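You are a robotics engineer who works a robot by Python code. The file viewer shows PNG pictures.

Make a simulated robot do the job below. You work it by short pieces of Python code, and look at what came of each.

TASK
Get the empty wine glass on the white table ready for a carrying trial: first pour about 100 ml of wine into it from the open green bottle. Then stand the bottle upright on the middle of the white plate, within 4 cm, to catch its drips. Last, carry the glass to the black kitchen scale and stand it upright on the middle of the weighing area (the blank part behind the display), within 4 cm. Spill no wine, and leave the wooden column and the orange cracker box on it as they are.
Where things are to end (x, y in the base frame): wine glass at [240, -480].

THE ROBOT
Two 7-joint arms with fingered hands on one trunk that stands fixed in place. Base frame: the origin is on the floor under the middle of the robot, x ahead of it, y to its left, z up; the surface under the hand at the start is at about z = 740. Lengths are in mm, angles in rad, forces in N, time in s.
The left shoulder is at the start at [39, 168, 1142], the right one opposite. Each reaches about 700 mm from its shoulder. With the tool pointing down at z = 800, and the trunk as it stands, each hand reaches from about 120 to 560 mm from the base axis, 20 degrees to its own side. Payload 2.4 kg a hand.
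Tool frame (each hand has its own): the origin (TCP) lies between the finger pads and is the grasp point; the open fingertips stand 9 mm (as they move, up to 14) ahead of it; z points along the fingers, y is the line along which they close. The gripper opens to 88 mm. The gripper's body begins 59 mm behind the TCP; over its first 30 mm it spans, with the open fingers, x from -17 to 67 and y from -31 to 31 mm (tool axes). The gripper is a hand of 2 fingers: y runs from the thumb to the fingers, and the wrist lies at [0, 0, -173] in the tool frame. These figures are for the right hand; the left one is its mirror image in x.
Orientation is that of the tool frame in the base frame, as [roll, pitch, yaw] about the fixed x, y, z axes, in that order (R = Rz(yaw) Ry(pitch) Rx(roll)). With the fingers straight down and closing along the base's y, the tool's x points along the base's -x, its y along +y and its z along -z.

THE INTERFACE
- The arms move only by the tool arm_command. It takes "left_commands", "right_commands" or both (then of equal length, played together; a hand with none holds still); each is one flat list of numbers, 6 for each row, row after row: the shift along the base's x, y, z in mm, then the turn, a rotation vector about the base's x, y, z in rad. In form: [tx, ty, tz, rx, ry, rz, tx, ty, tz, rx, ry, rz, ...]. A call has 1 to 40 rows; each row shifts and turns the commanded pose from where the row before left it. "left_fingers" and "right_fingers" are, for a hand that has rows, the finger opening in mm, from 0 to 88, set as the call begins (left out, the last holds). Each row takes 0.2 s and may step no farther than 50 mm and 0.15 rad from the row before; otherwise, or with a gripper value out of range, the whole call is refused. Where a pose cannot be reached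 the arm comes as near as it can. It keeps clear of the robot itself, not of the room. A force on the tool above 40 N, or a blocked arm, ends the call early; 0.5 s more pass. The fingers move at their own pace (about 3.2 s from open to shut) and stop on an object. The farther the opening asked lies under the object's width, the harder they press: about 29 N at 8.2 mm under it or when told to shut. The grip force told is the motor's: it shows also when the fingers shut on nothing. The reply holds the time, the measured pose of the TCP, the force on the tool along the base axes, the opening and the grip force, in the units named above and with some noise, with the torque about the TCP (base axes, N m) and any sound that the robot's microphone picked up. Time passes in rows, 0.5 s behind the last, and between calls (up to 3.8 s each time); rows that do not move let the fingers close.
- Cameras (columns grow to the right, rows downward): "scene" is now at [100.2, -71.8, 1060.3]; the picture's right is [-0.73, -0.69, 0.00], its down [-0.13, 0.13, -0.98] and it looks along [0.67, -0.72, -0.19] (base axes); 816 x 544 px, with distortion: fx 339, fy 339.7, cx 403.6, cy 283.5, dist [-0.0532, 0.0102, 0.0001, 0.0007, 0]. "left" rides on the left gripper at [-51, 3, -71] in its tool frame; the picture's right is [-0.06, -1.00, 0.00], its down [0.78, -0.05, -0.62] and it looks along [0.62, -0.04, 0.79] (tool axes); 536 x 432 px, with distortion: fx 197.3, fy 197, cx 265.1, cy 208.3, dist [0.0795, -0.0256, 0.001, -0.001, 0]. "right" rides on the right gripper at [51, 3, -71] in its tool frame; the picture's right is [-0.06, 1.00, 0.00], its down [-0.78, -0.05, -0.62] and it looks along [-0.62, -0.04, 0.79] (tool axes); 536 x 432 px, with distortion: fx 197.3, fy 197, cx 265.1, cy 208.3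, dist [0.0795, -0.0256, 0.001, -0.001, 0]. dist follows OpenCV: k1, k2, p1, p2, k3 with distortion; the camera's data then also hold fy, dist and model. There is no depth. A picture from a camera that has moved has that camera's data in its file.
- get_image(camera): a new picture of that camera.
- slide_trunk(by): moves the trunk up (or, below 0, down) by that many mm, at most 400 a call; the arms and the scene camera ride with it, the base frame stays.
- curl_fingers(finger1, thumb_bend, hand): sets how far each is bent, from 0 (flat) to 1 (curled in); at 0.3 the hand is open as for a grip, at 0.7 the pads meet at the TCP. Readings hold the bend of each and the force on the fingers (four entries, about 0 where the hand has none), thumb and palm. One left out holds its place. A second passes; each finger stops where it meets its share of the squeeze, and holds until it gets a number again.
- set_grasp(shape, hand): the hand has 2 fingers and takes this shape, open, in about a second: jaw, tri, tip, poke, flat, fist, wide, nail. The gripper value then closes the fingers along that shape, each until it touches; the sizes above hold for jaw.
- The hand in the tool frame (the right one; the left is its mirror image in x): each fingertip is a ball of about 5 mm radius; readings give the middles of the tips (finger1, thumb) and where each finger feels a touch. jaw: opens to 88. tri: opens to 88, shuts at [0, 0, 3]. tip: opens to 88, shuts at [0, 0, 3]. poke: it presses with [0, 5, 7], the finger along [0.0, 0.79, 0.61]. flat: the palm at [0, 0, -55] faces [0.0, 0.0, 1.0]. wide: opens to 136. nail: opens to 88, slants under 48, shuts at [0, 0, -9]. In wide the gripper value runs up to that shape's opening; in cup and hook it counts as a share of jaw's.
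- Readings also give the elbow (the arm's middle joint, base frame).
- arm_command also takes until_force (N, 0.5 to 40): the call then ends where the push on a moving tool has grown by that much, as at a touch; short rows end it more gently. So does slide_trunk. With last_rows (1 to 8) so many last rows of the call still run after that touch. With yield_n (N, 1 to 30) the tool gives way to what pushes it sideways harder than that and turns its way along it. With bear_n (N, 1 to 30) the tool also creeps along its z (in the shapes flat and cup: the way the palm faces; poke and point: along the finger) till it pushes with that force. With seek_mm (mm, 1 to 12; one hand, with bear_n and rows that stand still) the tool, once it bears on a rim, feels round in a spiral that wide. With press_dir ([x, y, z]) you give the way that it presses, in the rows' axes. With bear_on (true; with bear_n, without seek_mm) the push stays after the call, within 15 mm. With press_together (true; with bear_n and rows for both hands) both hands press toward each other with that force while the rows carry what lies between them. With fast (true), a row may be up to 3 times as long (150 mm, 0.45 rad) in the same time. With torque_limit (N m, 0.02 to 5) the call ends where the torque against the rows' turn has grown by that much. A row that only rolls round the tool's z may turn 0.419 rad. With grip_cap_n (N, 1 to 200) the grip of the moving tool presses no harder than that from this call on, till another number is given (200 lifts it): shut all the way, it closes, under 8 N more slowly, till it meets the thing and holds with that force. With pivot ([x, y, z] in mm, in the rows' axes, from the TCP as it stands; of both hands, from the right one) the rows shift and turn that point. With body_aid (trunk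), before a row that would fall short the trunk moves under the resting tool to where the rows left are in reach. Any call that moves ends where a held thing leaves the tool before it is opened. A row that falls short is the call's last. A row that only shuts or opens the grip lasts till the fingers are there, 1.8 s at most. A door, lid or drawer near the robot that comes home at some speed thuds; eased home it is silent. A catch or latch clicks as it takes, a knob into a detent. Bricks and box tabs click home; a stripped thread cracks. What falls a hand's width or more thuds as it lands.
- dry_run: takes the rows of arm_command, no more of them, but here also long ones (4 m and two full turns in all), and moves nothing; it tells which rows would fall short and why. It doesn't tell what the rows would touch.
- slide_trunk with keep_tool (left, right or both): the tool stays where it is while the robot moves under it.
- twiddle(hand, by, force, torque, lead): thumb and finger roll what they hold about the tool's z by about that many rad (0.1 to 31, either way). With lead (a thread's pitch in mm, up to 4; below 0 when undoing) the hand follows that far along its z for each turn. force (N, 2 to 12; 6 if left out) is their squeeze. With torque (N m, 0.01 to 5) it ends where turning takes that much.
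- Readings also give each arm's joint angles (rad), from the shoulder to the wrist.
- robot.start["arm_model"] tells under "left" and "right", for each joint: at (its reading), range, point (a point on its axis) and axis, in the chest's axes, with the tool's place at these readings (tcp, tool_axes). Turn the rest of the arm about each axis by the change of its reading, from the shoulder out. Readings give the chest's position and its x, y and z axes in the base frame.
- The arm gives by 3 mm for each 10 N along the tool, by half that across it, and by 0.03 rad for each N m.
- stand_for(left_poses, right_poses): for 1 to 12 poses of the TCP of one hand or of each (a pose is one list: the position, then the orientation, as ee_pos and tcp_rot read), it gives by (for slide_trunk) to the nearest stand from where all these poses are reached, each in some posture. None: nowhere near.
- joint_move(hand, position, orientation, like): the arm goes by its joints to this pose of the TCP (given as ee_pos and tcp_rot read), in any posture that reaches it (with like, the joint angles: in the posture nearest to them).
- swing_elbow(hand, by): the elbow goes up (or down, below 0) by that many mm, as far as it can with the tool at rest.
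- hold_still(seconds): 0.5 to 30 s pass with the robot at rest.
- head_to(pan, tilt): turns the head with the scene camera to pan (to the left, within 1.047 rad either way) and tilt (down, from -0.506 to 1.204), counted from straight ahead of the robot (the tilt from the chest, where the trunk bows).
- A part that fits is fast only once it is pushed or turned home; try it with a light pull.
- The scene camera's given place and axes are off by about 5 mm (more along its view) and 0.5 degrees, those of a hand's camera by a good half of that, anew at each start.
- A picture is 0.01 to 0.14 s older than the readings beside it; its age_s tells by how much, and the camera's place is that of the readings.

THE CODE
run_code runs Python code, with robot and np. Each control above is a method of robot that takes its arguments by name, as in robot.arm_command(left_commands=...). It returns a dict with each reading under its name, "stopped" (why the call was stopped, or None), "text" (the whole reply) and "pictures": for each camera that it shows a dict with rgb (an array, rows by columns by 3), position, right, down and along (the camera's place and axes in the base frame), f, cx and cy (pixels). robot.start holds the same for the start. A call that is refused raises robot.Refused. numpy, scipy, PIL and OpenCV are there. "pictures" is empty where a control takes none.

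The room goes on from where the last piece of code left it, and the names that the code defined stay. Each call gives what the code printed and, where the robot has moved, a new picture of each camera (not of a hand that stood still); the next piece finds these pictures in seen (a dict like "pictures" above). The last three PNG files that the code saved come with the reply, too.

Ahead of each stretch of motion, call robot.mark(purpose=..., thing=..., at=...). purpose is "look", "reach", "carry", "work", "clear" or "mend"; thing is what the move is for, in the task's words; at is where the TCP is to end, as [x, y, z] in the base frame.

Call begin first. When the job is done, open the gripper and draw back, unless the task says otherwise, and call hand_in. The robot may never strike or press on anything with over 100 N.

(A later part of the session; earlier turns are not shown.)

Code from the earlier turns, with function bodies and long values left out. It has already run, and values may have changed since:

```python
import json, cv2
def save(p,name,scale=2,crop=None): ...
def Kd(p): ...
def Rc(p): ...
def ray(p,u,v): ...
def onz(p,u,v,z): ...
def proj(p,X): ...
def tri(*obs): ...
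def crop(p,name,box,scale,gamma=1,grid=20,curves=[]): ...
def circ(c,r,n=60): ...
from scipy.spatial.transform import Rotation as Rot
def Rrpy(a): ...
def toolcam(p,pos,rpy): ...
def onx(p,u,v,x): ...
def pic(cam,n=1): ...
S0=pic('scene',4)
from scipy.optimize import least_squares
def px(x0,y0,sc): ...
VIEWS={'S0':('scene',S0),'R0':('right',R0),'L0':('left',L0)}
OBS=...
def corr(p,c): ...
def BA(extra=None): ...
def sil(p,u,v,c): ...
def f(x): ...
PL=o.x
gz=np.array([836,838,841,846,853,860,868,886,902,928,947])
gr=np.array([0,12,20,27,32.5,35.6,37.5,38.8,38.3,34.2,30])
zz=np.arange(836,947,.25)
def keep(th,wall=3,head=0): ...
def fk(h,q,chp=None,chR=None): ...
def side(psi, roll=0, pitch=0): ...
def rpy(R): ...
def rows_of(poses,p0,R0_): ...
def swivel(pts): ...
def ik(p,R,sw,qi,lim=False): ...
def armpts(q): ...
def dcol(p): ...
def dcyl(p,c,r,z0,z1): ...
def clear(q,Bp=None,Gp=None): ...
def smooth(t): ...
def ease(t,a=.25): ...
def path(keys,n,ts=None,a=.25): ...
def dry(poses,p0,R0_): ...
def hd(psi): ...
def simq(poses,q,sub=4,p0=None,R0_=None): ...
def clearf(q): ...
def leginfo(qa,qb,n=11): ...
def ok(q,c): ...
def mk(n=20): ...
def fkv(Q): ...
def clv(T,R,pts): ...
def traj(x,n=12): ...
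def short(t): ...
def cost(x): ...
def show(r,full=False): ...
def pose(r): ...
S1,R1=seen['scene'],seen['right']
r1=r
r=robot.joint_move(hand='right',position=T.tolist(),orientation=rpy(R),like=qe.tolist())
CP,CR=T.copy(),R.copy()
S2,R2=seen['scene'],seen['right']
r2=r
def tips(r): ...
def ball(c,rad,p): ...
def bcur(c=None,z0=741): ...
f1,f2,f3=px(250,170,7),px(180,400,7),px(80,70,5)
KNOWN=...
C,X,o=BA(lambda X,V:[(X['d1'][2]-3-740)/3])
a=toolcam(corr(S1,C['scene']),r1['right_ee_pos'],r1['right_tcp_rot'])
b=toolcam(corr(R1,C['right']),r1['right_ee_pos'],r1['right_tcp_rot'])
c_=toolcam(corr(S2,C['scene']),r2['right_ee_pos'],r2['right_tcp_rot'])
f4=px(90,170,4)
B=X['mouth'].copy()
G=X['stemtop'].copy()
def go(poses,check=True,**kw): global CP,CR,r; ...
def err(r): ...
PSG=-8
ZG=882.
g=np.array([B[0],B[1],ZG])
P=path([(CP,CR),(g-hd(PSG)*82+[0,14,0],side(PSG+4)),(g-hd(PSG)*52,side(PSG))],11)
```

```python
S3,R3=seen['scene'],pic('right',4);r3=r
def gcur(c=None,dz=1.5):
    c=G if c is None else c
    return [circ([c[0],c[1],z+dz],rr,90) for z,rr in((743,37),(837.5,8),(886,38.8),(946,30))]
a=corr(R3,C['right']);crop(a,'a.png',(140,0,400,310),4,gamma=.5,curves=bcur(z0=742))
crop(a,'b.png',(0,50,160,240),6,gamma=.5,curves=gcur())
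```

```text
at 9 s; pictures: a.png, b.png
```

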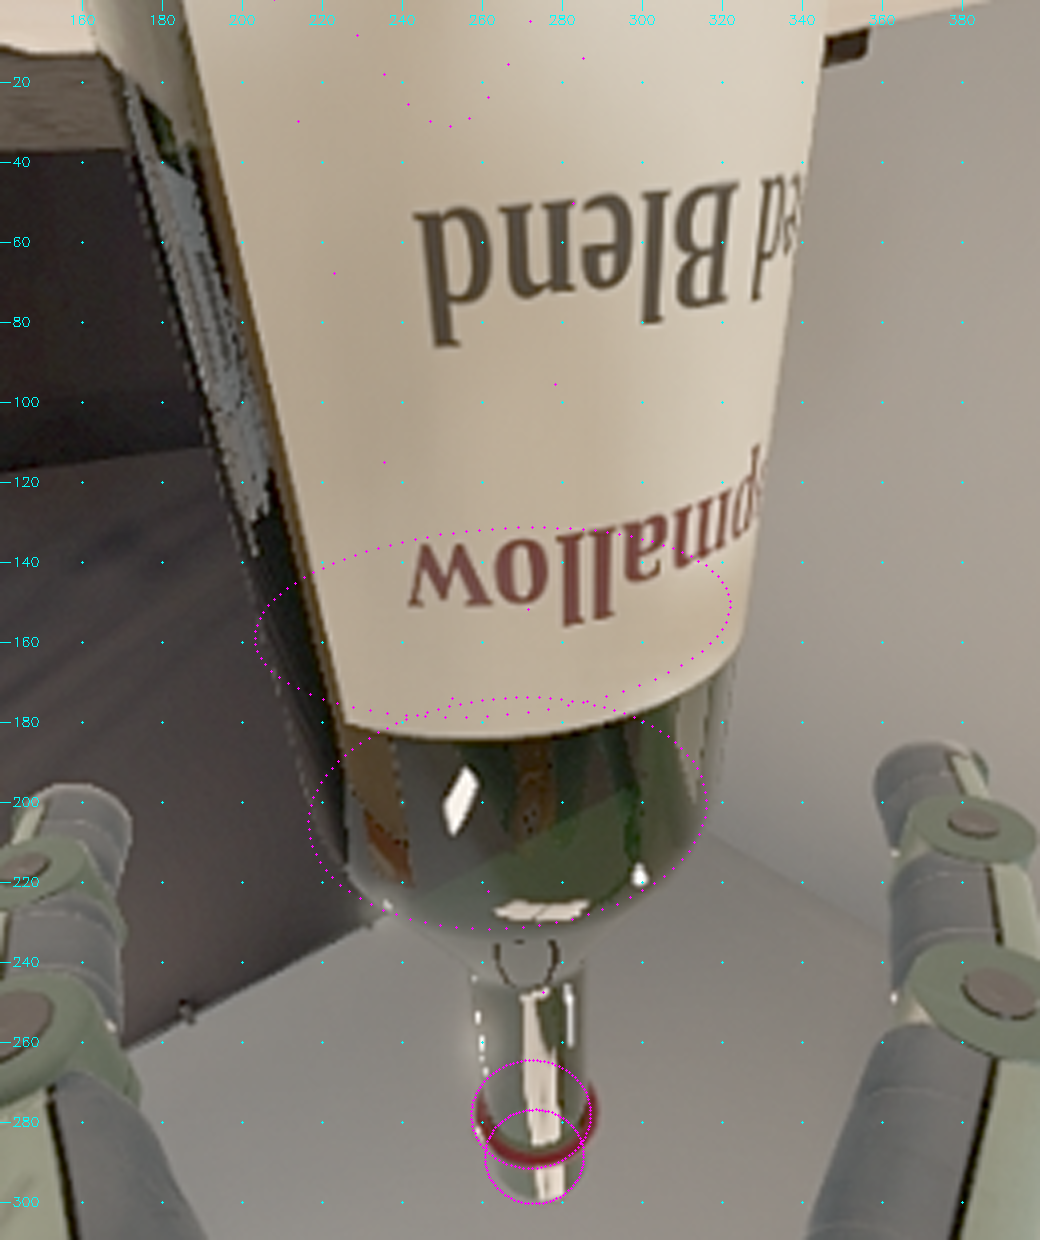

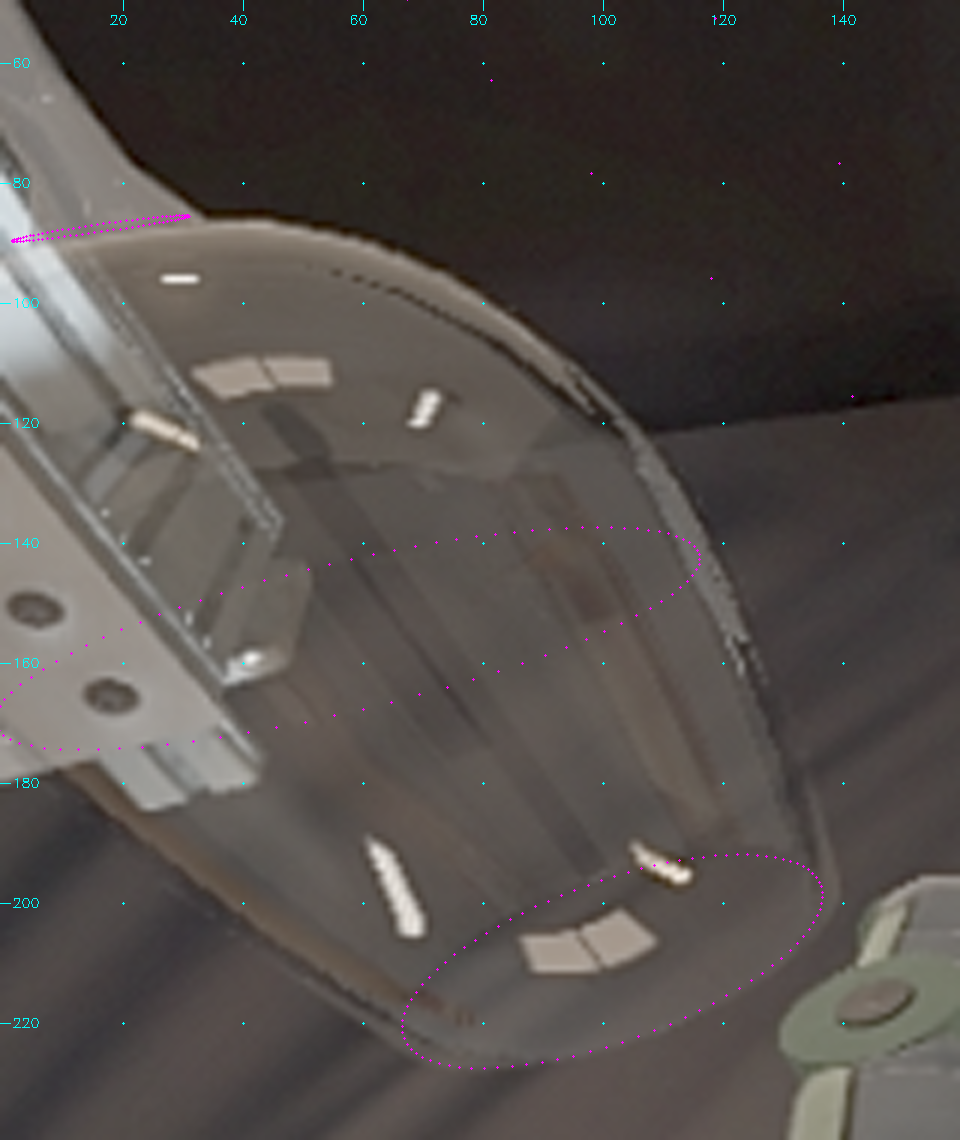

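```python
CP=CP+[-0.2,-1.6,-0.4]
g=np.array([423.5,-267.7,ZG])+hd(PSG)*1.5
robot.mark(purpose='reach',thing='green bottle',at=g.round().tolist())
go(path([(CP,CR),(g,side(PSG))],8));show(r);print(err(r),r['right_finger forces'])
assert not r['stopped'] and max(r['right_finger forces'])<1.5
go([(CP,CR)]*7,right_fingers=55);show(r,1)
```

```text
t 10.6 stop None pos [424.7, -267.4, 882.2] rot [2.406, 1.567, 2.267] F [-0.6, -0.5, -0.3] M [0.04, 0.04, -0.01] w 88.2 0.0 
   q [0.426, 1.1, -1.15, 1.93, -1.012, -1.089, 0.515] elbow [97.9, -395.3, 1009.1] chest [21.5, -1.8, 1143.5]
(array([-0.3,  0.5,  0.2]), array([0.17, 0.14, 0.04])) [0.1, 0.0, 0.1, 0.0, 0.0, 0.0]
clock: 12.8
left_ee_pos: [301.3, -38.1, 1207.3]
left_tcp_rot: [3.139, -0.003, -3.139]
left_ft_force: [-1.0, 0.3, 0.5]
left_mean force: [0.02, -0.18, -0.03]
left_moment: [0.01, -0.03, 0.0]
left_gripper_width: 87.9
left_grip_force: 0.1
left_shape: jaw
left_bend: [0.3, 0.3]
left_finger forces: [0.1, 0.0, 0.1, 0.1, 0.1, 0.1]
left_fingertips: [[-0.6, 49.4, 3.0], [-0.2, -49.7, 3.1]]
left_joint angles: [2.065, 0.155, -1.147, 1.569, -1.112, 2.019, 0.042]
left_elbow: [281.0, 183.8, 1261.6]
right_ee_pos: [424.4, -267.8, 882.5]
right_tcp_rot: [-2.78, 1.567, -2.921]
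right_ft_force: [-0.7, -2.4, 1.7]
right_mean force: [-0.37, -1.53, 0.64]
right_moment: [-0.15, 0.04, 0.03]
right_gripper_width: 65.3
right_grip_force: 29.0
right_shape: jaw
right_bend: [0.39, 0.42]
right_finger forces: [27.5, 0.0, 0.0, 0.0, 29.8, 0.1]
right_fingertips: [[-0.3, 38.5, 4.2], [-0.3, -37.5, 2.7]]
right_touch: [[-0.1, 37.2, 3.5], [0.3, -35.6, -4.0]]
right_joint angles: [0.428, 1.101, -1.15, 1.932, -1.011, -1.089, 0.51]
right_elbow: [99.0, -397.2, 1011.7]
right joints allow a turn about the tool's z of: [5.585, -3.665]
trunk travel left (down, up): [-372.0, 478.0]
chest position: [21.3, -2.1, 1143.5]
chest axes: [[0.9969, 0.0001, -0.0784], [0.0, 1.0, 0.0017], [0.0784, -0.0017, 0.9969]]
head pan, tilt: [-0.815, 0.185]
at 13 s; pictures: scene, right
```

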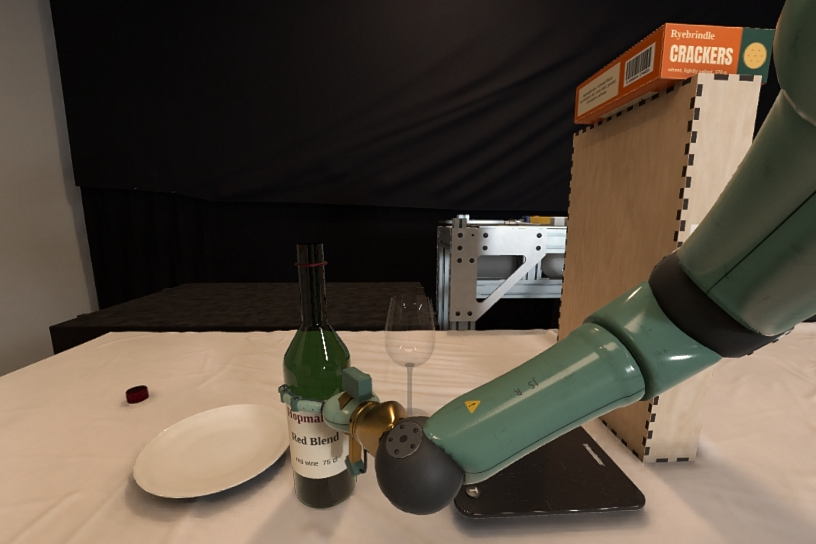

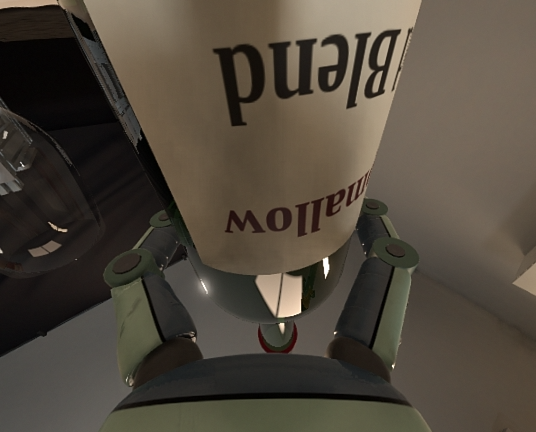

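```python
S4,R4=seen['scene'],seen['right'];r4=r
robot.mark(purpose='carry',thing='green bottle',at=[548,-323,940])
go(path([(CP,CR),(CP+[2,-1,32],CR)],6));show(r);print(err(r),r['right_finger forces'],r.get('right_touch'))
r=robot.hold_still(seconds=2);print(r['right_mean force'],r['right_moment'],r['right_fingertips'],r.get('right_touch'),r['clock']);W0=[r['right_mean force']]
```

```text
t 14.3 stop None pos [426.9, -267.5, 912.9] rot [2.45, 1.567, 2.311] F [-0.4, 0.0, -7.0] M [0.0, 0.02, 0.03] w 65.0 28.9 
   q [0.45, 1.166, -1.114, 2.037, -0.92, -1.087, 0.44] elbow [97.8, -405.4, 1024.2] chest [23.0, -1.8, 1143.3]
(array([-0.1,  1.4, -1.1]), array([0.16, 0.15, 0.04])) [27.8, 0.0, 0.0, 0.0, 27.8, 0.0] [[-0.1, 38.6, 4.1], [-0.8, -35.1, -2.5]]
[-0.04, 0.04, -6.94] [0.0, 0.02, -0.02] [[-0.4, 40.6, 3.8], [-0.2, -36.9, 3.4]] [[0.3, 38.2, 4.4], [-0.2, -34.2, -3.4]] 16.3
at 16 s; pictures: scene, right
```

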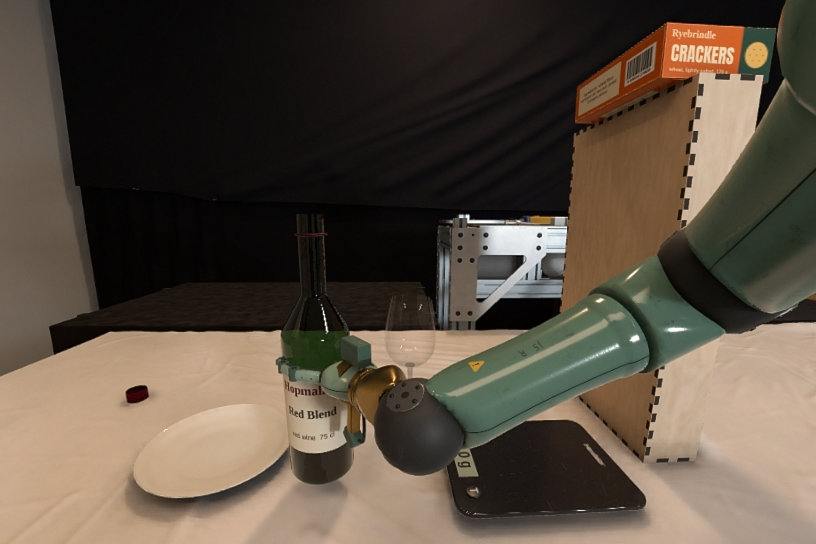

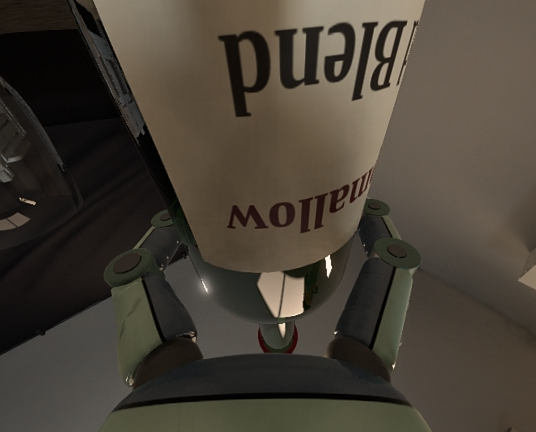

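```python
S5,R5=seen['scene'],seen['right'];r5=r
PSP=-40
LIP=np.array([-154.,-12.,-1.])
ZRIM=947.5
dpour=hd(PSP-90)
def pourpose(th,back,up,lat=0):
    R=side(PSP,th);L=np.array([G[0],G[1],ZRIM+up])-dpour*back+hd(PSP)*lat
    return L-R@LIP,R
st=pourpose(60,22,50);print(st[0],pourpose(88,8,13)[0])
P=path([(CP,CR),((CP+st[0])/2+[5,8,5],side(-24,20)),st],20)
for p,R in P[::2]: print(p.round(),(p+R@LIP).round(),(p+R@[142,-37,0]).round())
print(dry(P+[pourpose(95,8,13)],CP,CR))
go(P);show(r);print(err(r),r['right_finger forces'],r.get('right_touch'))
```

```text
[ 550.30267832 -322.30610199  930.89230485] [ 550.91787051 -321.5729445   967.11816743]
[ 428. -269.  914.] [ 425. -282. 1068.] [ 423. -305.  772.]
[ 439. -271.  917.] [ 434. -290. 1070.] [ 433. -301.  773.]
[ 458. -276.  921.] [ 448. -308. 1072.] [ 455. -293.  775.]
[ 480. -283.  926.] [ 460. -330. 1071.] [ 481. -283.  779.]
[ 498. -289.  928.] [ 468. -351. 1066.] [ 505. -272.  782.]
[ 513. -296.  929.] [ 471. -372. 1057.] [ 531. -263.  787.]
[ 527. -304.  930.] [ 471. -392. 1044.] [ 558. -254.  795.]
[ 539. -312.  931.] [ 467. -410. 1026.] [ 586. -247.  807.]
[ 547. -318.  931.] [ 463. -422. 1008.] [ 607. -244.  820.]
[ 550. -322.  931.] [ 460. -428.  999.] [ 616. -242.  827.]
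every row is in reach
t 20.7 stop None pos [550.4, -320.1, 931.0] rot [1.575, 0.527, 0.872] F [-0.2, 0.2, -7.3] M [-0.22, 0.21, -0.01] w 63.7 28.7 
   q [0.668, 0.609, -0.763, 1.414, -0.768, -1.192, 1.08] elbow [185.6, -306.6, 959.9] chest [23.9, -1.6, 1144.0]
(array([0.1, 2.2, 0.1]), array([-0.02,  0.28, -0.16])) [24.2, 0.1, 0.1, 0.0, 30.0, 0.0] [[0.0, 36.5, 3.9], [0.6, -36.4, -4.2]]
at 21 s; pictures: scene, right
```

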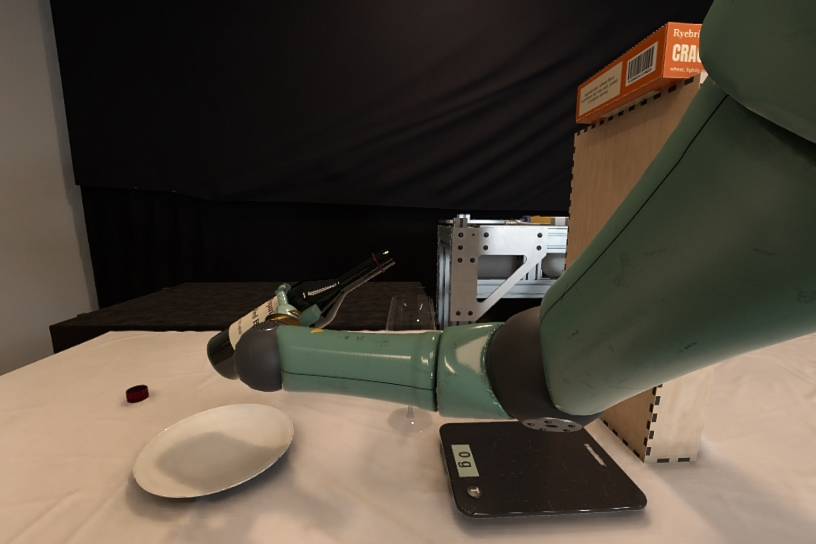

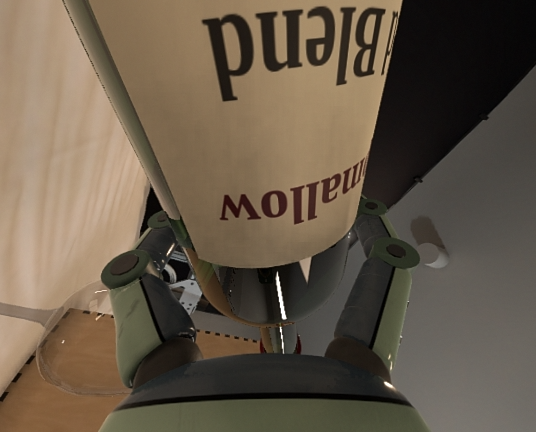

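```python
S6,R6=pic('scene',4),pic('right',4);r6=r
def segd(o,t,a,b):
    u=np.linspace(0,1,60)[:,None];A=o+(t-o)*u;Bb=a+(b-a)*u
    return np.linalg.norm(A[:,None]-Bb[None],axis=2).min()
Sc=corr(S6,C['scene']);p,R=pourpose(88,8,13)
for sw in range(0,150,10):
    q,c=ik(p,R,sw,np.array(r['right_joint angles']));pts=fk('right',q)[2]
    print(sw,q.round(2),pts[3].round(),[round(min(segd(Sc['position'],np.array([G[0],G[1],z]),pts[3],pts[5])-34,segd(Sc['position'],np.array([G[0],G[1],z]),pts[1],pts[3])-45)) for z in(840,875,950,975)])
def btool(mouth,ax):
    ax=np.array(ax,float);ax/=np.linalg.norm(ax);a=np.cross(ax,[0,0,1]);a/=np.linalg.norm(a);b=np.cross(ax,a);t=np.linspace(0,6.28,80)
    return [np.array(mouth)+ax*d+rr*(np.outer(np.cos(t),a)+np.outer(np.sin(t),b)) for d,rr in((0,14),(20,16),(82,14),(126,37),(160,37),(296,36))]
p6,RR6=pose(r6)
cur=[c@RR6.T+p6 for c in btool([-154,0,-1],[1,0,0])]
crop(Sc,'a.png',(195,225,455,400),5,gamma=.5,curves=cur+gcur())
crop(corr(R6,C['right']),'b.png',(30,0,440,400),3,gamma=.55,curves=cur[:5]+gcur()[1:])
```

```text
0 [ 0.49  0.04  0.1   1.52 -1.08 -0.68  0.94] [ 177. -184.  905.] [19, 22, 28, 29]
10 [ 0.49  0.16 -0.03  1.52 -1.03 -0.79  1.03] [ 175. -211.  907.] [9, 21, 37, 38]
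20 [ 0.5   0.27 -0.16  1.52 -0.97 -0.89  1.12] [ 175. -238.  913.] [-4, 10, 41, 46]
30 [ 0.52  0.39 -0.3   1.52 -0.9  -0.99  1.21] [ 177. -263.  924.] [-18, -3, 31, 43]
40 [ 0.57  0.49 -0.45  1.52 -0.82 -1.09  1.31] [ 181. -287.  938.] [-31, -17, 20, 32]
50 [ 0.64  0.59 -0.62  1.52 -0.74 -1.17  1.4 ] [ 187. -307.  956.] [-20, -31, 7, 20]
60 [ 0.74  0.68 -0.81  1.52 -0.65 -1.25  1.5 ] [ 194. -324.  977.] [-5, -21, -6, 7]
70 [ 0.86  0.75 -1.02  1.52 -0.56 -1.33  1.61] [ 204. -336.  999.] [10, -7, -20, -7]
80 [ 1.    0.8  -1.25  1.52 -0.46 -1.39  1.72] [ 214. -345. 1024.] [25, 8, -32, -22]
90 [ 1.17  0.82 -1.5   1.52 -0.36 -1.44  1.84] [ 225. -348. 1049.] [39, 22, -17, -29]
100 [ 1.34  0.82 -1.76  1.52 -0.25 -1.47  1.96] [ 237. -347. 1074.] [52, 36, -2, -15]
110 [ 1.49  0.78 -2.    1.52 -0.14 -1.5   2.08] [ 249. -341. 1098.] [64, 49, 13, 1]
120 [ 1.63  0.72 -2.22  1.52 -0.02 -1.51  2.2 ] [ 260. -331. 1121.] [75, 60, 27, 16]
130 [ 1.74  0.64 -2.42  1.52  0.09 -1.5   2.33] [ 272. -316. 1141.] [84, 70, 40, 30]
140 [ 1.82  0.55 -2.6   1.52  0.2  -1.48  2.45] [ 282. -298. 1159.] [91, 79, 52, 43]
at 21 s; pictures: a.png, b.png
```

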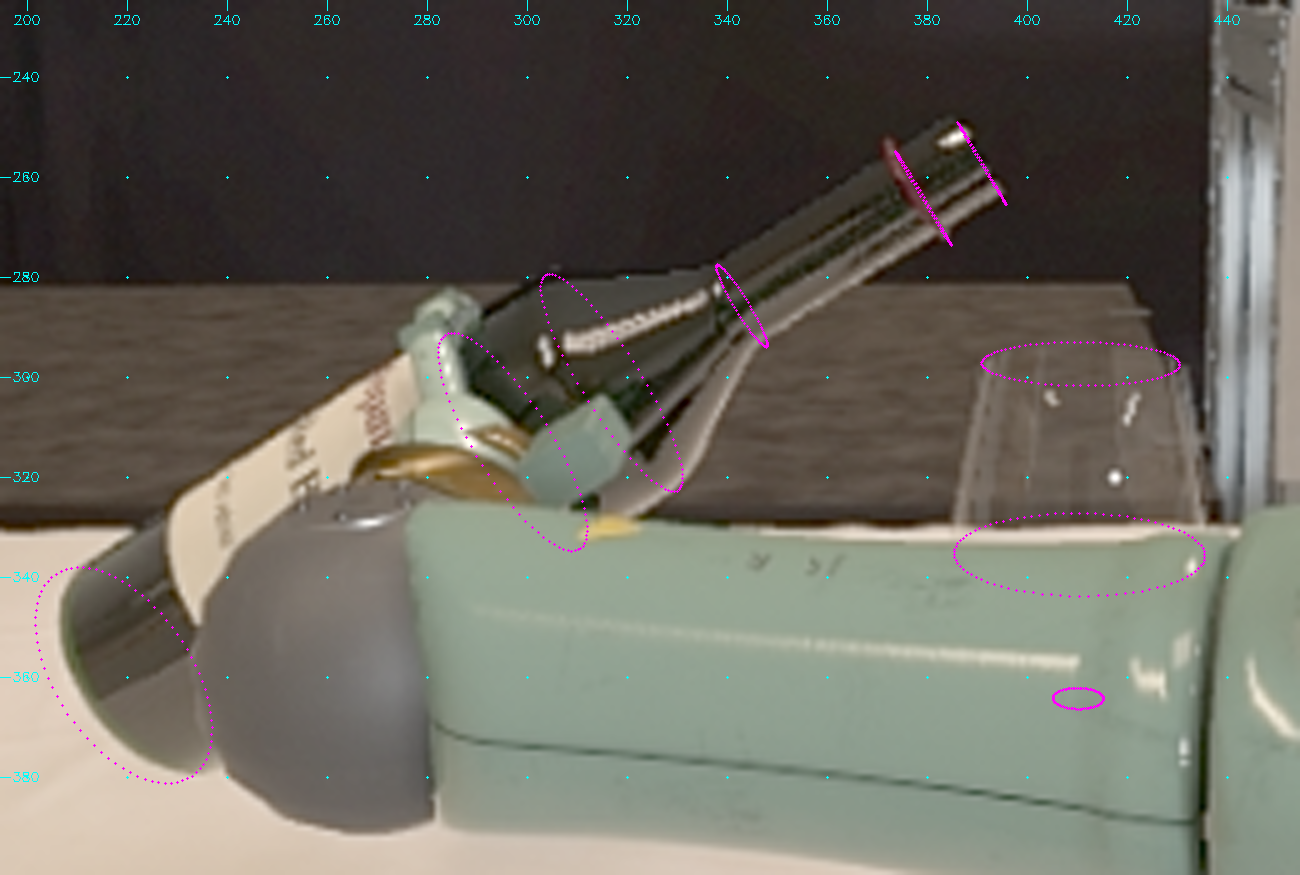

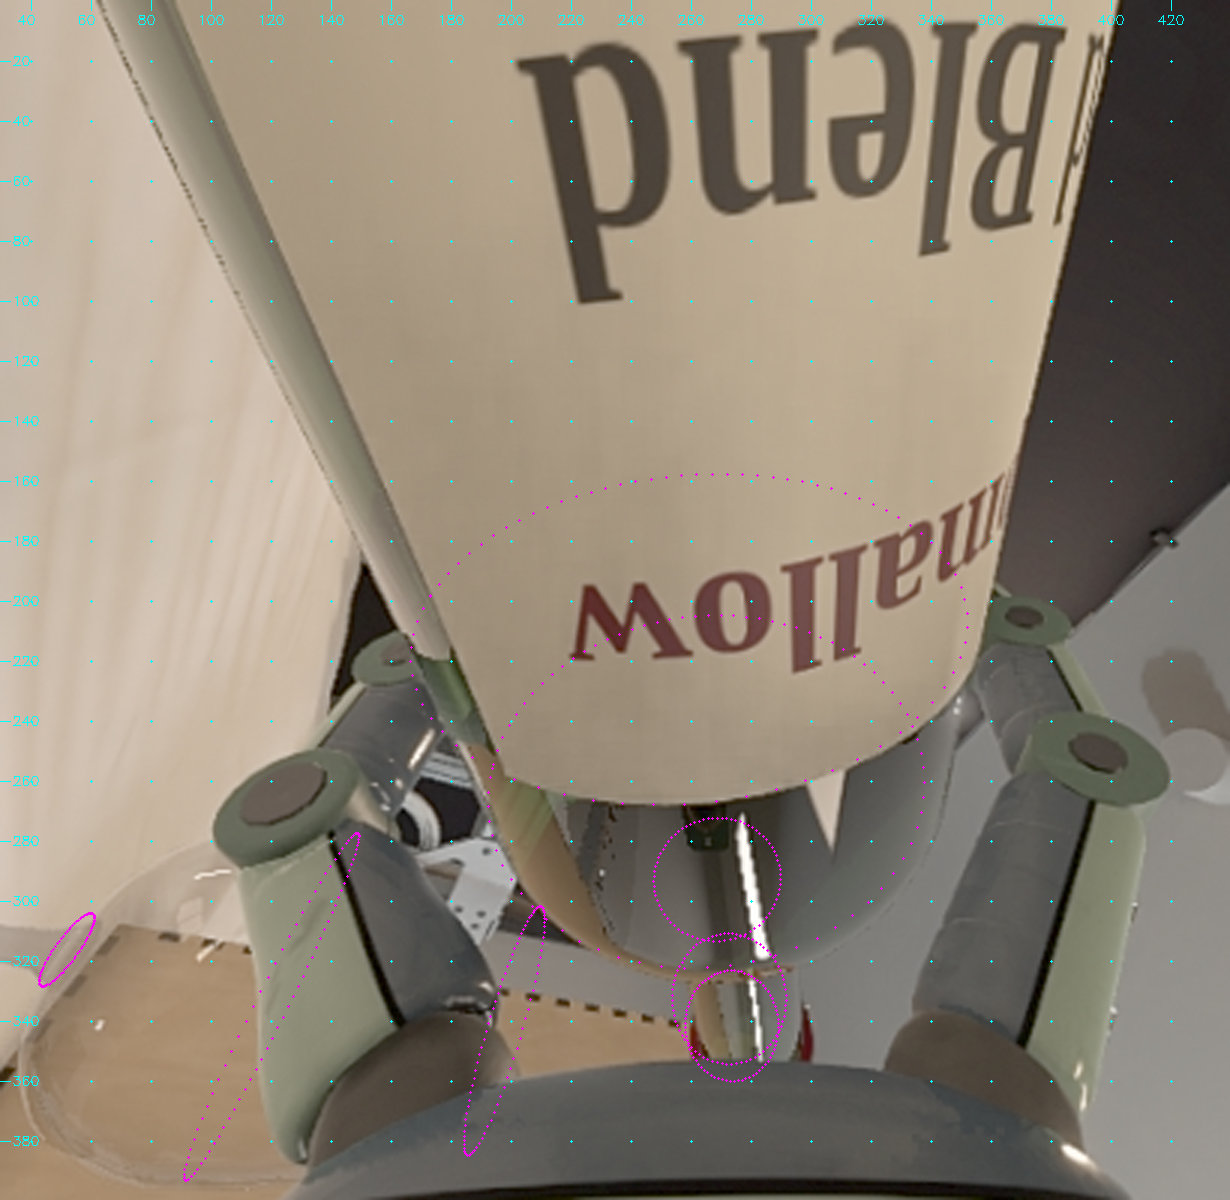

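```python
T6=toolcam(corr(R6,C['right']),r6['right_ee_pos'],r6['right_tcp_rot']);TS6=toolcam(Sc,r6['right_ee_pos'],r6['right_tcp_rot'])
fh=px(30,0,3);fa=px(195,225,5)
def axd(cam,uv,m,ax):
    o,d=ray(cam,*uv);n=np.cross(d,ax);return abs((o-m)@n)/np.linalg.norm(n)
def cird(cam,uv,m,ax,dist):
    o,d=ray(cam,*uv);c=m+ax*dist;return np.linalg.norm(o+d*((c-o)@ax)/(d@ax)-c)
def f(x):
    m=x[:3];ax=np.array([1,x[3],x[4]]);ax/=np.linalg.norm(ax)
    e=[(axd(T6,fh(*a),m,ax)-x[5])/.2 for a in[(97,0),(222,260),(360,548),(497,860)]]+[(axd(T6,fh(*a),m,ax)-x[5]-.3)/.2 for a in[(1119,0),(1066,250),(1010,510)]]
    e+=[(cird(T6,fh(700,980),m,ax,126)-x[5])/.7,(x[5]-37)/.3]
    e+=list((proj(T6,m+20*ax)[0]-fh(751,1030))/[.7,2.5])+list((proj(TS6,m)[0]-fa(978,158))/1)+list((proj(TS6,m+20*ax)[0]-fa(917,190))/1)
    e+=[(axd(TS6,fa(*a),m,ax)-x[5])/1.5 for a in[(180,493),(390,362)]]
    return e
o=least_squares(f,[-154,0,-1,0,0,37]);print(o.x.round(3),np.round(o.fun,1));BM=o.x[:3];BAX=np.array([1,*o.x[3:5]]);BAX/=np.linalg.norm(BAX)
g6=cv2.cvtColor(R6['rgb'].astype(np.uint8),cv2.COLOR_RGB2GRAY)
def norm(p):
    g=cv2.cvtColor(np.array(p['rgb']).astype(np.uint8),cv2.COLOR_RGB2GRAY).astype(np.float32)
    bg=cv2.GaussianBlur(cv2.dilate(cv2.GaussianBlur(g,(0,0),1),np.ones((21,21))),(0,0),5)
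    return np.clip(220*g/(bg+1),0,255).astype(np.uint8)
n6=norm(R6);mask=np.zeros_like(n6);cv2.fillPoly(mask,[np.array([[190,12],[385,12],[352,200],[330,232],[212,232]])],255)
F6=cv2.goodFeaturesToTrack(n6,80,.05,6,mask=mask)
def hit(uv):
    o,d=ray(T6,*uv);M=np.eye(3)-np.outer(BAX,BAX);a=M@d;b=M@(o-BM);A,Bq,Cq=a@a,2*a@b,b@b-37.3**2
    return o+d*(-Bq-np.sqrt(Bq*Bq-4*A*Cq))/(2*A)
F3=np.array([hit(u[0]) for u in F6])
def inhand(p):
    f2,st,e=cv2.calcOpticalFlowPyrLK(n6,norm(p),F6,None,winSize=(17,17),maxLevel=3);k=st[:,0]==1
    o=least_squares(lambda x:(proj(T6,Rot.from_rotvec(x[3:]).apply(F3[k])+x[:3])-f2[k,0]).ravel(),np.zeros(6),loss='cauchy',x_scale=[1,1,1,.01,.01,.01])
    Rm=Rot.from_rotvec(o.x[3:]);m=Rm.apply(BM)+o.x[:3];ax=Rm.apply(BAX)
    return m.round(1),ax.round(4),round(float(np.median(abs(o.fun))),2),int(k.sum())
for p in(R4,R5,R6): print(inhand(p))
```

```text
[-153.126    5.375  -14.498   -0.026    0.084   37.233] [ 0.9 -0.8 -0.9  1.2 -0.2 -0.1  0.3 -0.4  0.8 -1.2  1.7 -0.9 -0.9 -0.6  0.   0.7  0.4]
(array([-154.4,    3.2,   -3.6]), array([ 0.9999, -0.0069,  0.0147]), 0.24, 66)
(array([-153.6,    3.3,   -5.6]), array([ 0.9996, -0.0029,  0.0273]), 0.26, 66)
(array([-153.1,    5.4,  -14.5]), array([ 0.9961, -0.0259,  0.0841]), 0.0, 66)
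at 21 s; pictures: none, as the robot has not moved
```

```python
r=robot.hold_still(seconds=2);W0.append(r['right_mean force']);print(r['right_mean force'],r['right_moment'],r['right_fingertips'],r.get('right_touch'),r['clock'],r['right_gripper_width'],r['right_elbow'])
print(inhand(seen['right']),inhand(pic('right')))
```

```text
[0.0, -0.02, -7.08] [-0.26, 0.25, 0.0] [[-0.3, 38.0, 4.0], [0.2, -39.5, 3.2]] [[-0.1, 37.0, 4.1], [0.0, -37.6, -4.3]] 22.7 63.8 [186.0, -305.8, 960.8]
(array([-153.1,    5.4,  -14.5]), array([ 0.9961, -0.0259,  0.0841]), 0.01, 66) (array([-153.1,    5.3,  -14.6]), array([ 0.9961, -0.026 ,  0.0844]), 0.01, 66)
at 23 s; pictures: scene
```

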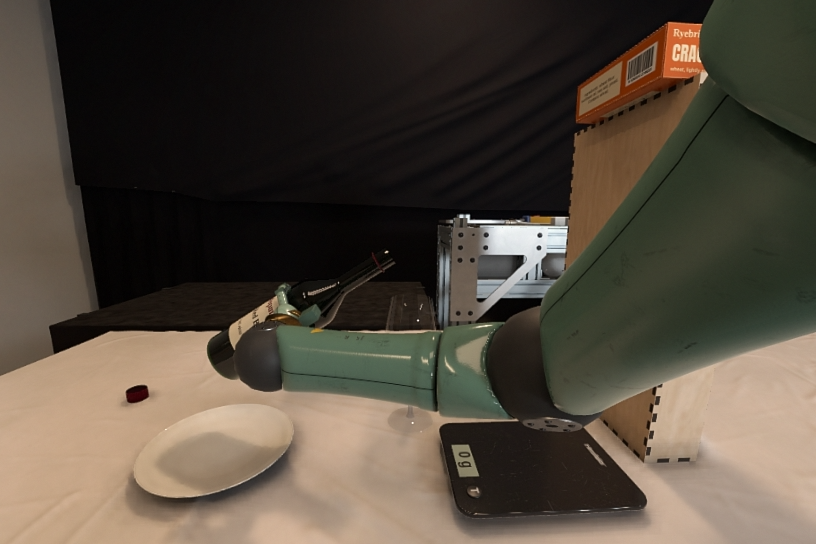

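```python
seq=[r2,r3,r4,r5,r6]
for a,b in zip(seq[:-1],seq[1:]):
    qa,qb=np.array(a['right_joint angles']),np.array(b['right_joint angles'])
    A=fk('right',qa);Bq=fk('right',qb)
    qs=simq(path([A[:2],Bq[:2]],10),qa)[-1]
    print(round(swivel(A[2]),1),'->',round(swivel(Bq[2]),1),'min-norm',round(swivel(fk('right',qs)[2]),1),qb,qs.round(2))
def bframe(m,ax):
    # bottle frame in the tool: x down the axis, y along the pinch line (up when pouring)
    x=np.array(ax,float);x/=np.linalg.norm(x);y=np.array([0,74.,7.8]);y-=x*(x@y);y/=np.linalg.norm(y);return np.c_[x,y,np.cross(x,y)]
PSP=-44;dpour=hd(PSP-90)
def pourpose(th,back,up,m=None,ax=None,lat=0):
    m=BM if m is None else m;ax=BAX if ax is None else ax
    Fb=bframe(m,ax);R=side(PSP,th)@Fb.T;lip=np.array(m)-13*Fb[:,1]
    L=np.array([G[0],G[1],ZRIM+up])-dpour*back+hd(PSP)*lat
    return L-R@lip,R
p,R=pourpose(88,8,12);print(p,R[:,2])
for sw in range(0,150,10):
    q,c=ik(p,R,sw,np.array(r['right_joint angles']));pts=fk('right',q)[2]
    print(sw,q.round(2),pts[3].round(),[round(min(segd(Sc['position'],np.array([G[0],G[1],z]),pts[3],pts[5])-32,segd(Sc['position'],np.array([G[0],G[1],z]),pts[1],pts[3])-40)) for z in(840,875,890,950,975)])
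```

```text
108.5 -> 101.9 min-norm 102.8 [ 0.321  1.183 -1.208  2.075 -1.094 -1.234  0.539] [ 0.35  1.19 -1.25  2.08 -1.09 -1.25  0.55]
101.9 -> 93.7 min-norm 94.1 [ 0.428  1.101 -1.15   1.932 -1.011 -1.089  0.51 ] [ 0.44  1.1  -1.16  1.93 -1.01 -1.09  0.51]
93.7 -> 93.7 min-norm 93.9 [ 0.45   1.166 -1.114  2.037 -0.922 -1.087  0.442] [ 0.46  1.17 -1.12  2.04 -0.92 -1.09  0.44]
93.7 -> 56.4 min-norm 57.7 [ 0.668  0.609 -0.763  1.414 -0.768 -1.192  1.08 ] [ 0.68  0.62 -0.79  1.41 -0.76 -1.2   1.09]
[ 559.71536429 -329.77775399  965.91095207] [ 0.7736577  -0.62513135  0.10326938]
0 [ 0.51  0.06  0.12  1.41 -1.32 -0.56  1.2 ] [ 180. -188.  907.] [23, 26, 27, 32, 34]
10 [ 0.5   0.17 -0.01  1.41 -1.24 -0.67  1.26] [ 178. -213.  909.] [13, 26, 32, 40, 42]
20 [ 0.51  0.27 -0.15  1.41 -1.16 -0.78  1.32] [ 177. -238.  915.] [1, 15, 22, 48, 49]
30 [ 0.53  0.38 -0.29  1.41 -1.08 -0.89  1.39] [ 179. -262.  925.] [-12, 4, 11, 40, 52]
40 [ 0.58  0.48 -0.45  1.41 -0.99 -0.99  1.47] [ 183. -284.  938.] [-25, -9, -1, 29, 42]
50 [ 0.64  0.58 -0.62  1.41 -0.9  -1.08  1.54] [ 188. -303.  954.] [-25, -21, -14, 17, 31]
60 [ 0.73  0.66 -0.81  1.41 -0.81 -1.17  1.63] [ 196. -319.  973.] [-11, -28, -26, 5, 19]
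70 [ 0.84  0.73 -1.01  1.41 -0.71 -1.25  1.72] [ 204. -331.  994.] [3, -15, -22, -9, 5]
80 [ 0.97  0.77 -1.24  1.41 -0.61 -1.32  1.82] [ 214. -339. 1016.] [17, -1, -8, -22, -9]
90 [ 1.13  0.79 -1.48  1.41 -0.5  -1.39  1.92] [ 225. -343. 1039.] [31, 13, 6, -26, -24]
100 [ 1.28  0.79 -1.73  1.41 -0.39 -1.44  2.03] [ 237. -342. 1062.] [43, 27, 19, -12, -25]
110 [ 1.43  0.76 -1.97  1.41 -0.27 -1.47  2.14] [ 249. -337. 1084.] [55, 39, 32, 3, -10]
120 [ 1.55  0.71 -2.19  1.41 -0.15 -1.5   2.25] [ 261. -328. 1105.] [65, 51, 44, 17, 5]
130 [ 1.66  0.64 -2.39  1.41 -0.03 -1.51  2.37] [ 272. -314. 1124.] [75, 61, 55, 30, 19]
140 [ 1.74  0.55 -2.57  1.41  0.09 -1.51  2.49] [ 283. -297. 1140.] [83, 70, 65, 42, 33]
at 23 s; pictures: none, as the robot has not moved
```

```python
qn=np.array(r['right_joint angles']);Tn,Rn,pn=fk('right',qn)
for sw in(10,15,20,25):
    q,c=ik(Tn,Rn,sw,qn);q2=simq(path([(Tn,Rn),pourpose(88,8,12)],8),q)[-1]
    print(sw,(fk('right',q)[2][3]-pn[3]).round(1),swivel(fk('right',q2)[2]))
q,c=ik(Tn,Rn,18,qn);by=float(fk('right',q)[2][3][2]-pn[3][2])
robot.mark(purpose='look',thing='wine glass',at=CP.round().tolist())
r=robot.swing_elbow(hand='right',by=round(by));show(r);print(by,err(r),swivel(fk('right',r['right_joint angles'])[2]))
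print(inhand(pic('right')))
```

```text
10 [-20.4 100.1 -55.7] 6.133668640214153
15 [-20.4  87.4 -53.3] 10.874963555616583
20 [-19.8  75.  -49.9] 15.657743375174938
25 [-18.7  62.9 -45.6] 20.481240673987962
t 23.8 stop None pos [550.2, -320.2, 930.9] rot [1.574, 0.53, 0.871] F [0.3, 0.4, -7.7] M [-0.22, 0.22, 0.01] w 63.4 28.8 
   q [0.487, 0.319, -0.257, 1.415, -1.037, -0.909, 0.82] elbow [165.4, -247.6, 914.1] chest [24.6, -0.6, 1142.3]
-51.376745260866414 (array([-0.1,  2.1,  0. ]), array([-0.18,  0.36, -0.19])) 25.690955030918847
(array([-153.2,    4.9,  -14.6]), array([ 0.9961, -0.0261,  0.084 ]), 0.02, 66)
at 24 s; pictures: scene
```

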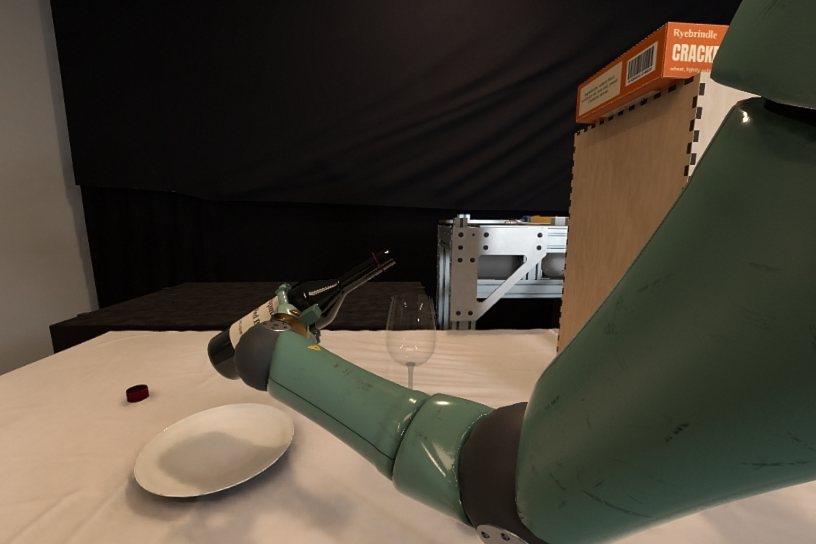

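```python
OFF=np.array([0,-2.,0])
def pp(th,back,up,**k):
    p,R=pourpose(th,back,up,**k);return p+OFF,R
robot.mark(purpose='work',thing='pour wine from the green bottle into the wine glass',at=[560,-330,966])
go(path([(CP,CR),pp(79,10,18)],12));show(r);print(err(r),r['right_finger forces'],r.get('right_touch'))
S7,R7=pic('scene',3),pic('right',2);r7=r
ih=inhand(R7);print(ih)
p7,RR7=pose(r);Sc=corr(S7,C['scene'])
def lipinfo(r,ih):
    p,R=pose(r);ax=R@ih[1];dn=np.array([0,0,-1.]);dn-=ax*(ax@dn);dn/=np.linalg.norm(dn);L=p+R@ih[0]+13*dn;d=L-[G[0],G[1],ZRIM]
    return dict(tilt=round(float(np.degrees(np.arccos(-ax[2]))),2),back=round(float(-d@dpour),1),lat=round(float(d@hd(PSP)),1),up=round(float(d[2]),1))
print(lipinfo(r,ih))
cur=[c@RR7.T+p7 for c in btool(*ih[:2])]
crop(Sc,'a.png',(280,245,455,385),7,gamma=.5,curves=cur[:2]+gcur())
```

```text
t 26.8 stop None pos [561.0, -329.1, 947.4] rot [1.482, 0.178, 0.893] F [-0.2, -0.6, -6.9] M [-0.21, 0.17, -0.02] w 62.7 27.2 
   q [0.506, 0.309, -0.201, 1.37, -1.159, -0.789, 1.239] elbow [170.2, -243.6, 915.6] chest [24.6, -0.9, 1142.3]
(array([ 0.5,  1.9, -0.3]), array([-0.13,  0.17,  0.13])) [23.6, 0.0, 0.0, 0.0, 30.4, 0.0] [[0.3, 35.0, 3.5], [0.0, -37.9, -5.3]]
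(array([-153.9,    3.3,   -7.5]), array([ 0.9991, -0.0212,  0.0362]), 0.09, 66)
{'tilt': 78.78, 'back': 10.0, 'lat': 8.1, 'up': 17.0}
at 27 s; pictures: scene, right, a.png
```

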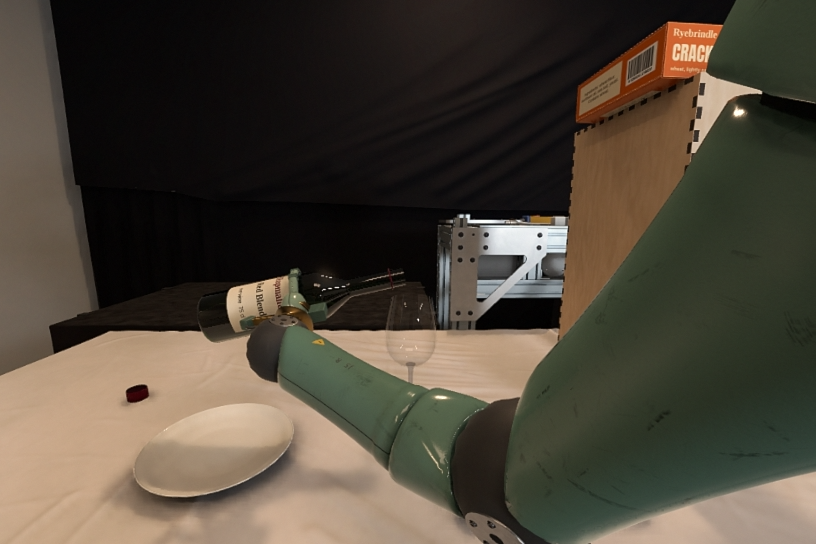

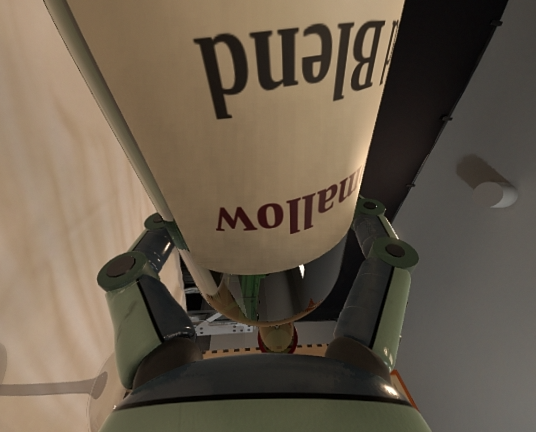

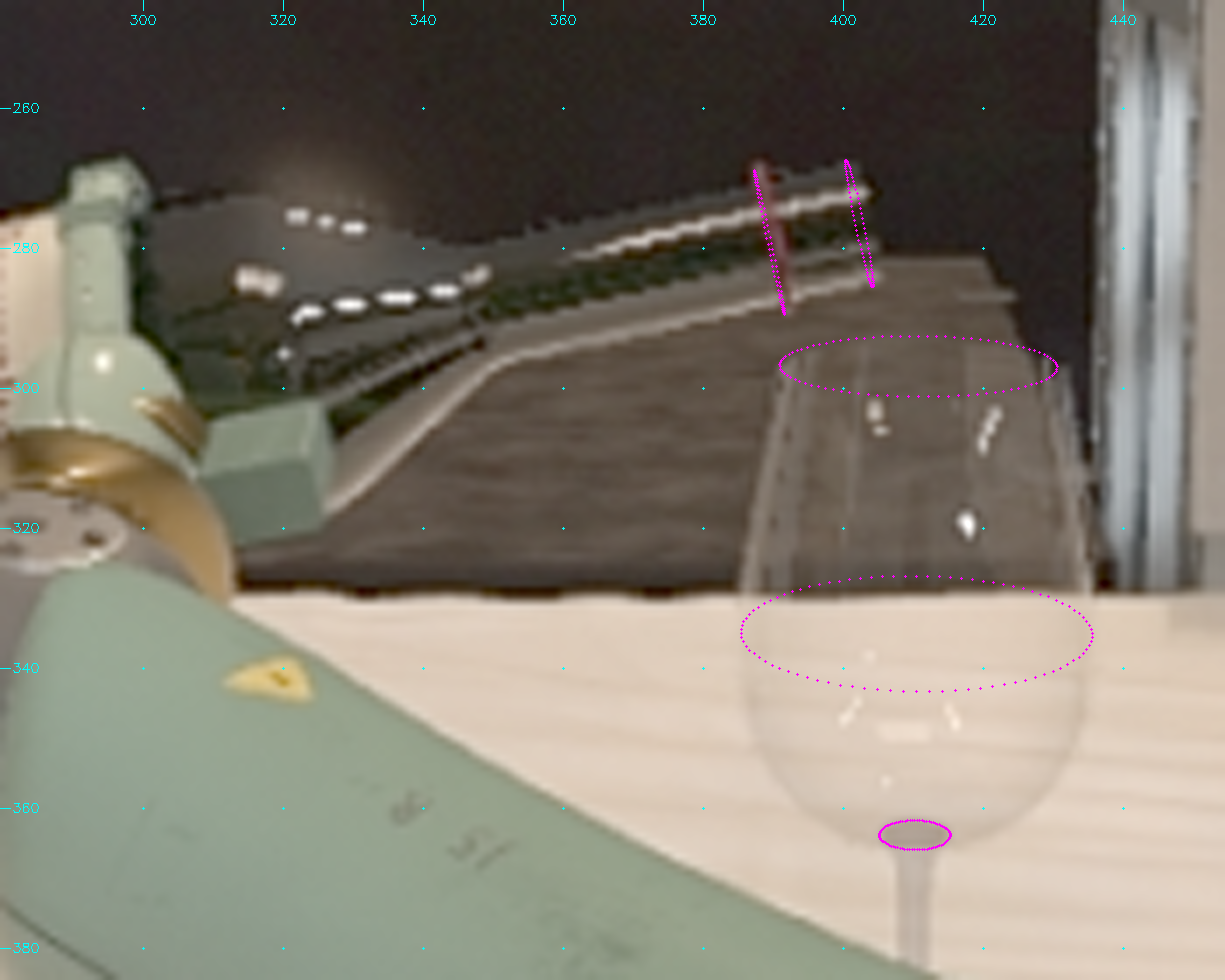

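```python
DZ=1.4
ri=np.clip(np.interp(zz-2.3*np.clip((860-zz)/24,0,1),gz,gr)-1.5,0,None);VV=np.cumsum(np.pi*ri**2*.25)/1000
X0,Y0,X1,Y1=384,331,438,368
colmask=np.ones(X1-X0,bool);colmask[400-X0:416-X0]=False
def model_area(cam,lev):
    k=np.where((zz<=lev)&(ri>0))[0]
    if len(k)<2: return 0
    k=np.r_[k[::6],k[-1]];uv=proj(cam,np.vstack([circ([G[0],G[1],zz[i]+DZ],ri[i],48) for i in k]))
    im=np.zeros(((Y1-Y0)*10,(X1-X0)*10),np.uint8);cv2.fillConvexPoly(im,cv2.convexHull(((uv-[X0,Y0]+.5)*10).astype(np.int32)),1)
    return im.reshape(Y1-Y0,10,X1-X0,10).mean((1,3))[:,colmask].sum()
LV=np.arange(838,890,1.);AR=np.array([model_area(Sc,l) for l in LV])
ref=S7['rgb'][Y0:Y1,X0:X1,1]/S7['rgb'][335:360,445:470,1].mean()
def level(p):
    a=np.array(p['rgb'],float);q=a[Y0:Y1,X0:X1,1]/a[335:360,445:470,1].mean()/ref
    dark=np.clip((.8-q)/.3,0,1);A=dark[:,colmask].sum();l=np.interp(A,AR+np.arange(len(AR))*1e-6,LV)
    return round(float(np.interp(l,zz,VV)),1),round(float(dark.sum()),1)
print(level(pic('scene')),level(S0))
m_,ax_=ih[0],ih[1]
go(path([(CP,CR),pp(83.5,8,12,m=m_,ax=ax_)],6))
TH=83.5;LOG=[]
def look():
    global ih,sp
    sp=pic('scene');ih=inhand(pic('right'));v=level(sp);li=lipinfo(r,ih);LOG.append((r['clock'],TH,v,li,r['right_ft_force'][2],sp))
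    print(r['clock'],round(TH,2),v,li,r['right_ft_force'][2],r['right_moment'],ih[2]);return v,li
v,li=look()
while v[1]<4 and TH<89 and not r['stopped'] and abs(li['lat'])<9 and ih[2]<1:
    TH+=.8;m_=(m_+ih[0])/2
    go(path([(CP,CR),pp(TH,8,11,m=m_,ax=ax_)],2),check=False);v,li=look()
crop(sp,'a.png',(340,255,455,385),8,gamma=.5)
```

```text
(0.0, 0.0) (0.0, 0.1)
29.1 83.5 (0.0, 0.0) {'tilt': 83.49, 'back': 7.7, 'lat': 0.1, 'up': 12.9} -7.3 [-0.2, 0.2, -0.03] 0.09
29.8 84.3 (0.0, 0.0) {'tilt': 84.35, 'back': 8.0, 'lat': 0.4, 'up': 11.4} -6.8 [-0.23, 0.21, 0.0] 0.09
30.5 85.1 (0.0, 0.0) {'tilt': 85.21, 'back': 7.2, 'lat': 0.1, 'up': 10.4} -7.0 [-0.21, 0.2, 0.03] 0.09
31.2 85.9 (0.0, 0.0) {'tilt': 85.98, 'back': 7.0, 'lat': 0.1, 'up': 10.7} -7.4 [-0.2, 0.19, 0.0] 0.09
32.1 86.7 (0.0, 0.0) {'tilt': 87.0, 'back': 6.2, 'lat': -0.7, 'up': 11.3} -6.5 [-0.18, 0.15, 0.0] 0.09
32.9 87.5 (0.0, 0.0) {'tilt': 87.55, 'back': 7.2, 'lat': 0.7, 'up': 12.3} -6.3 [-0.21, 0.16, 0.04] 0.09
33.6 88.3 (0.0, 0.0) {'tilt': 88.66, 'back': 6.1, 'lat': -0.3, 'up': 11.1} -7.3 [-0.21, 0.17, 0.01] 0.1
34.2 89.1 (0.0, 0.0) {'tilt': 89.11, 'back': 6.6, 'lat': -0.6, 'up': 12.1} -8.0 [-0.21, 0.17, 0.0] 0.1
at 34 s; pictures: scene, right, a.png
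```

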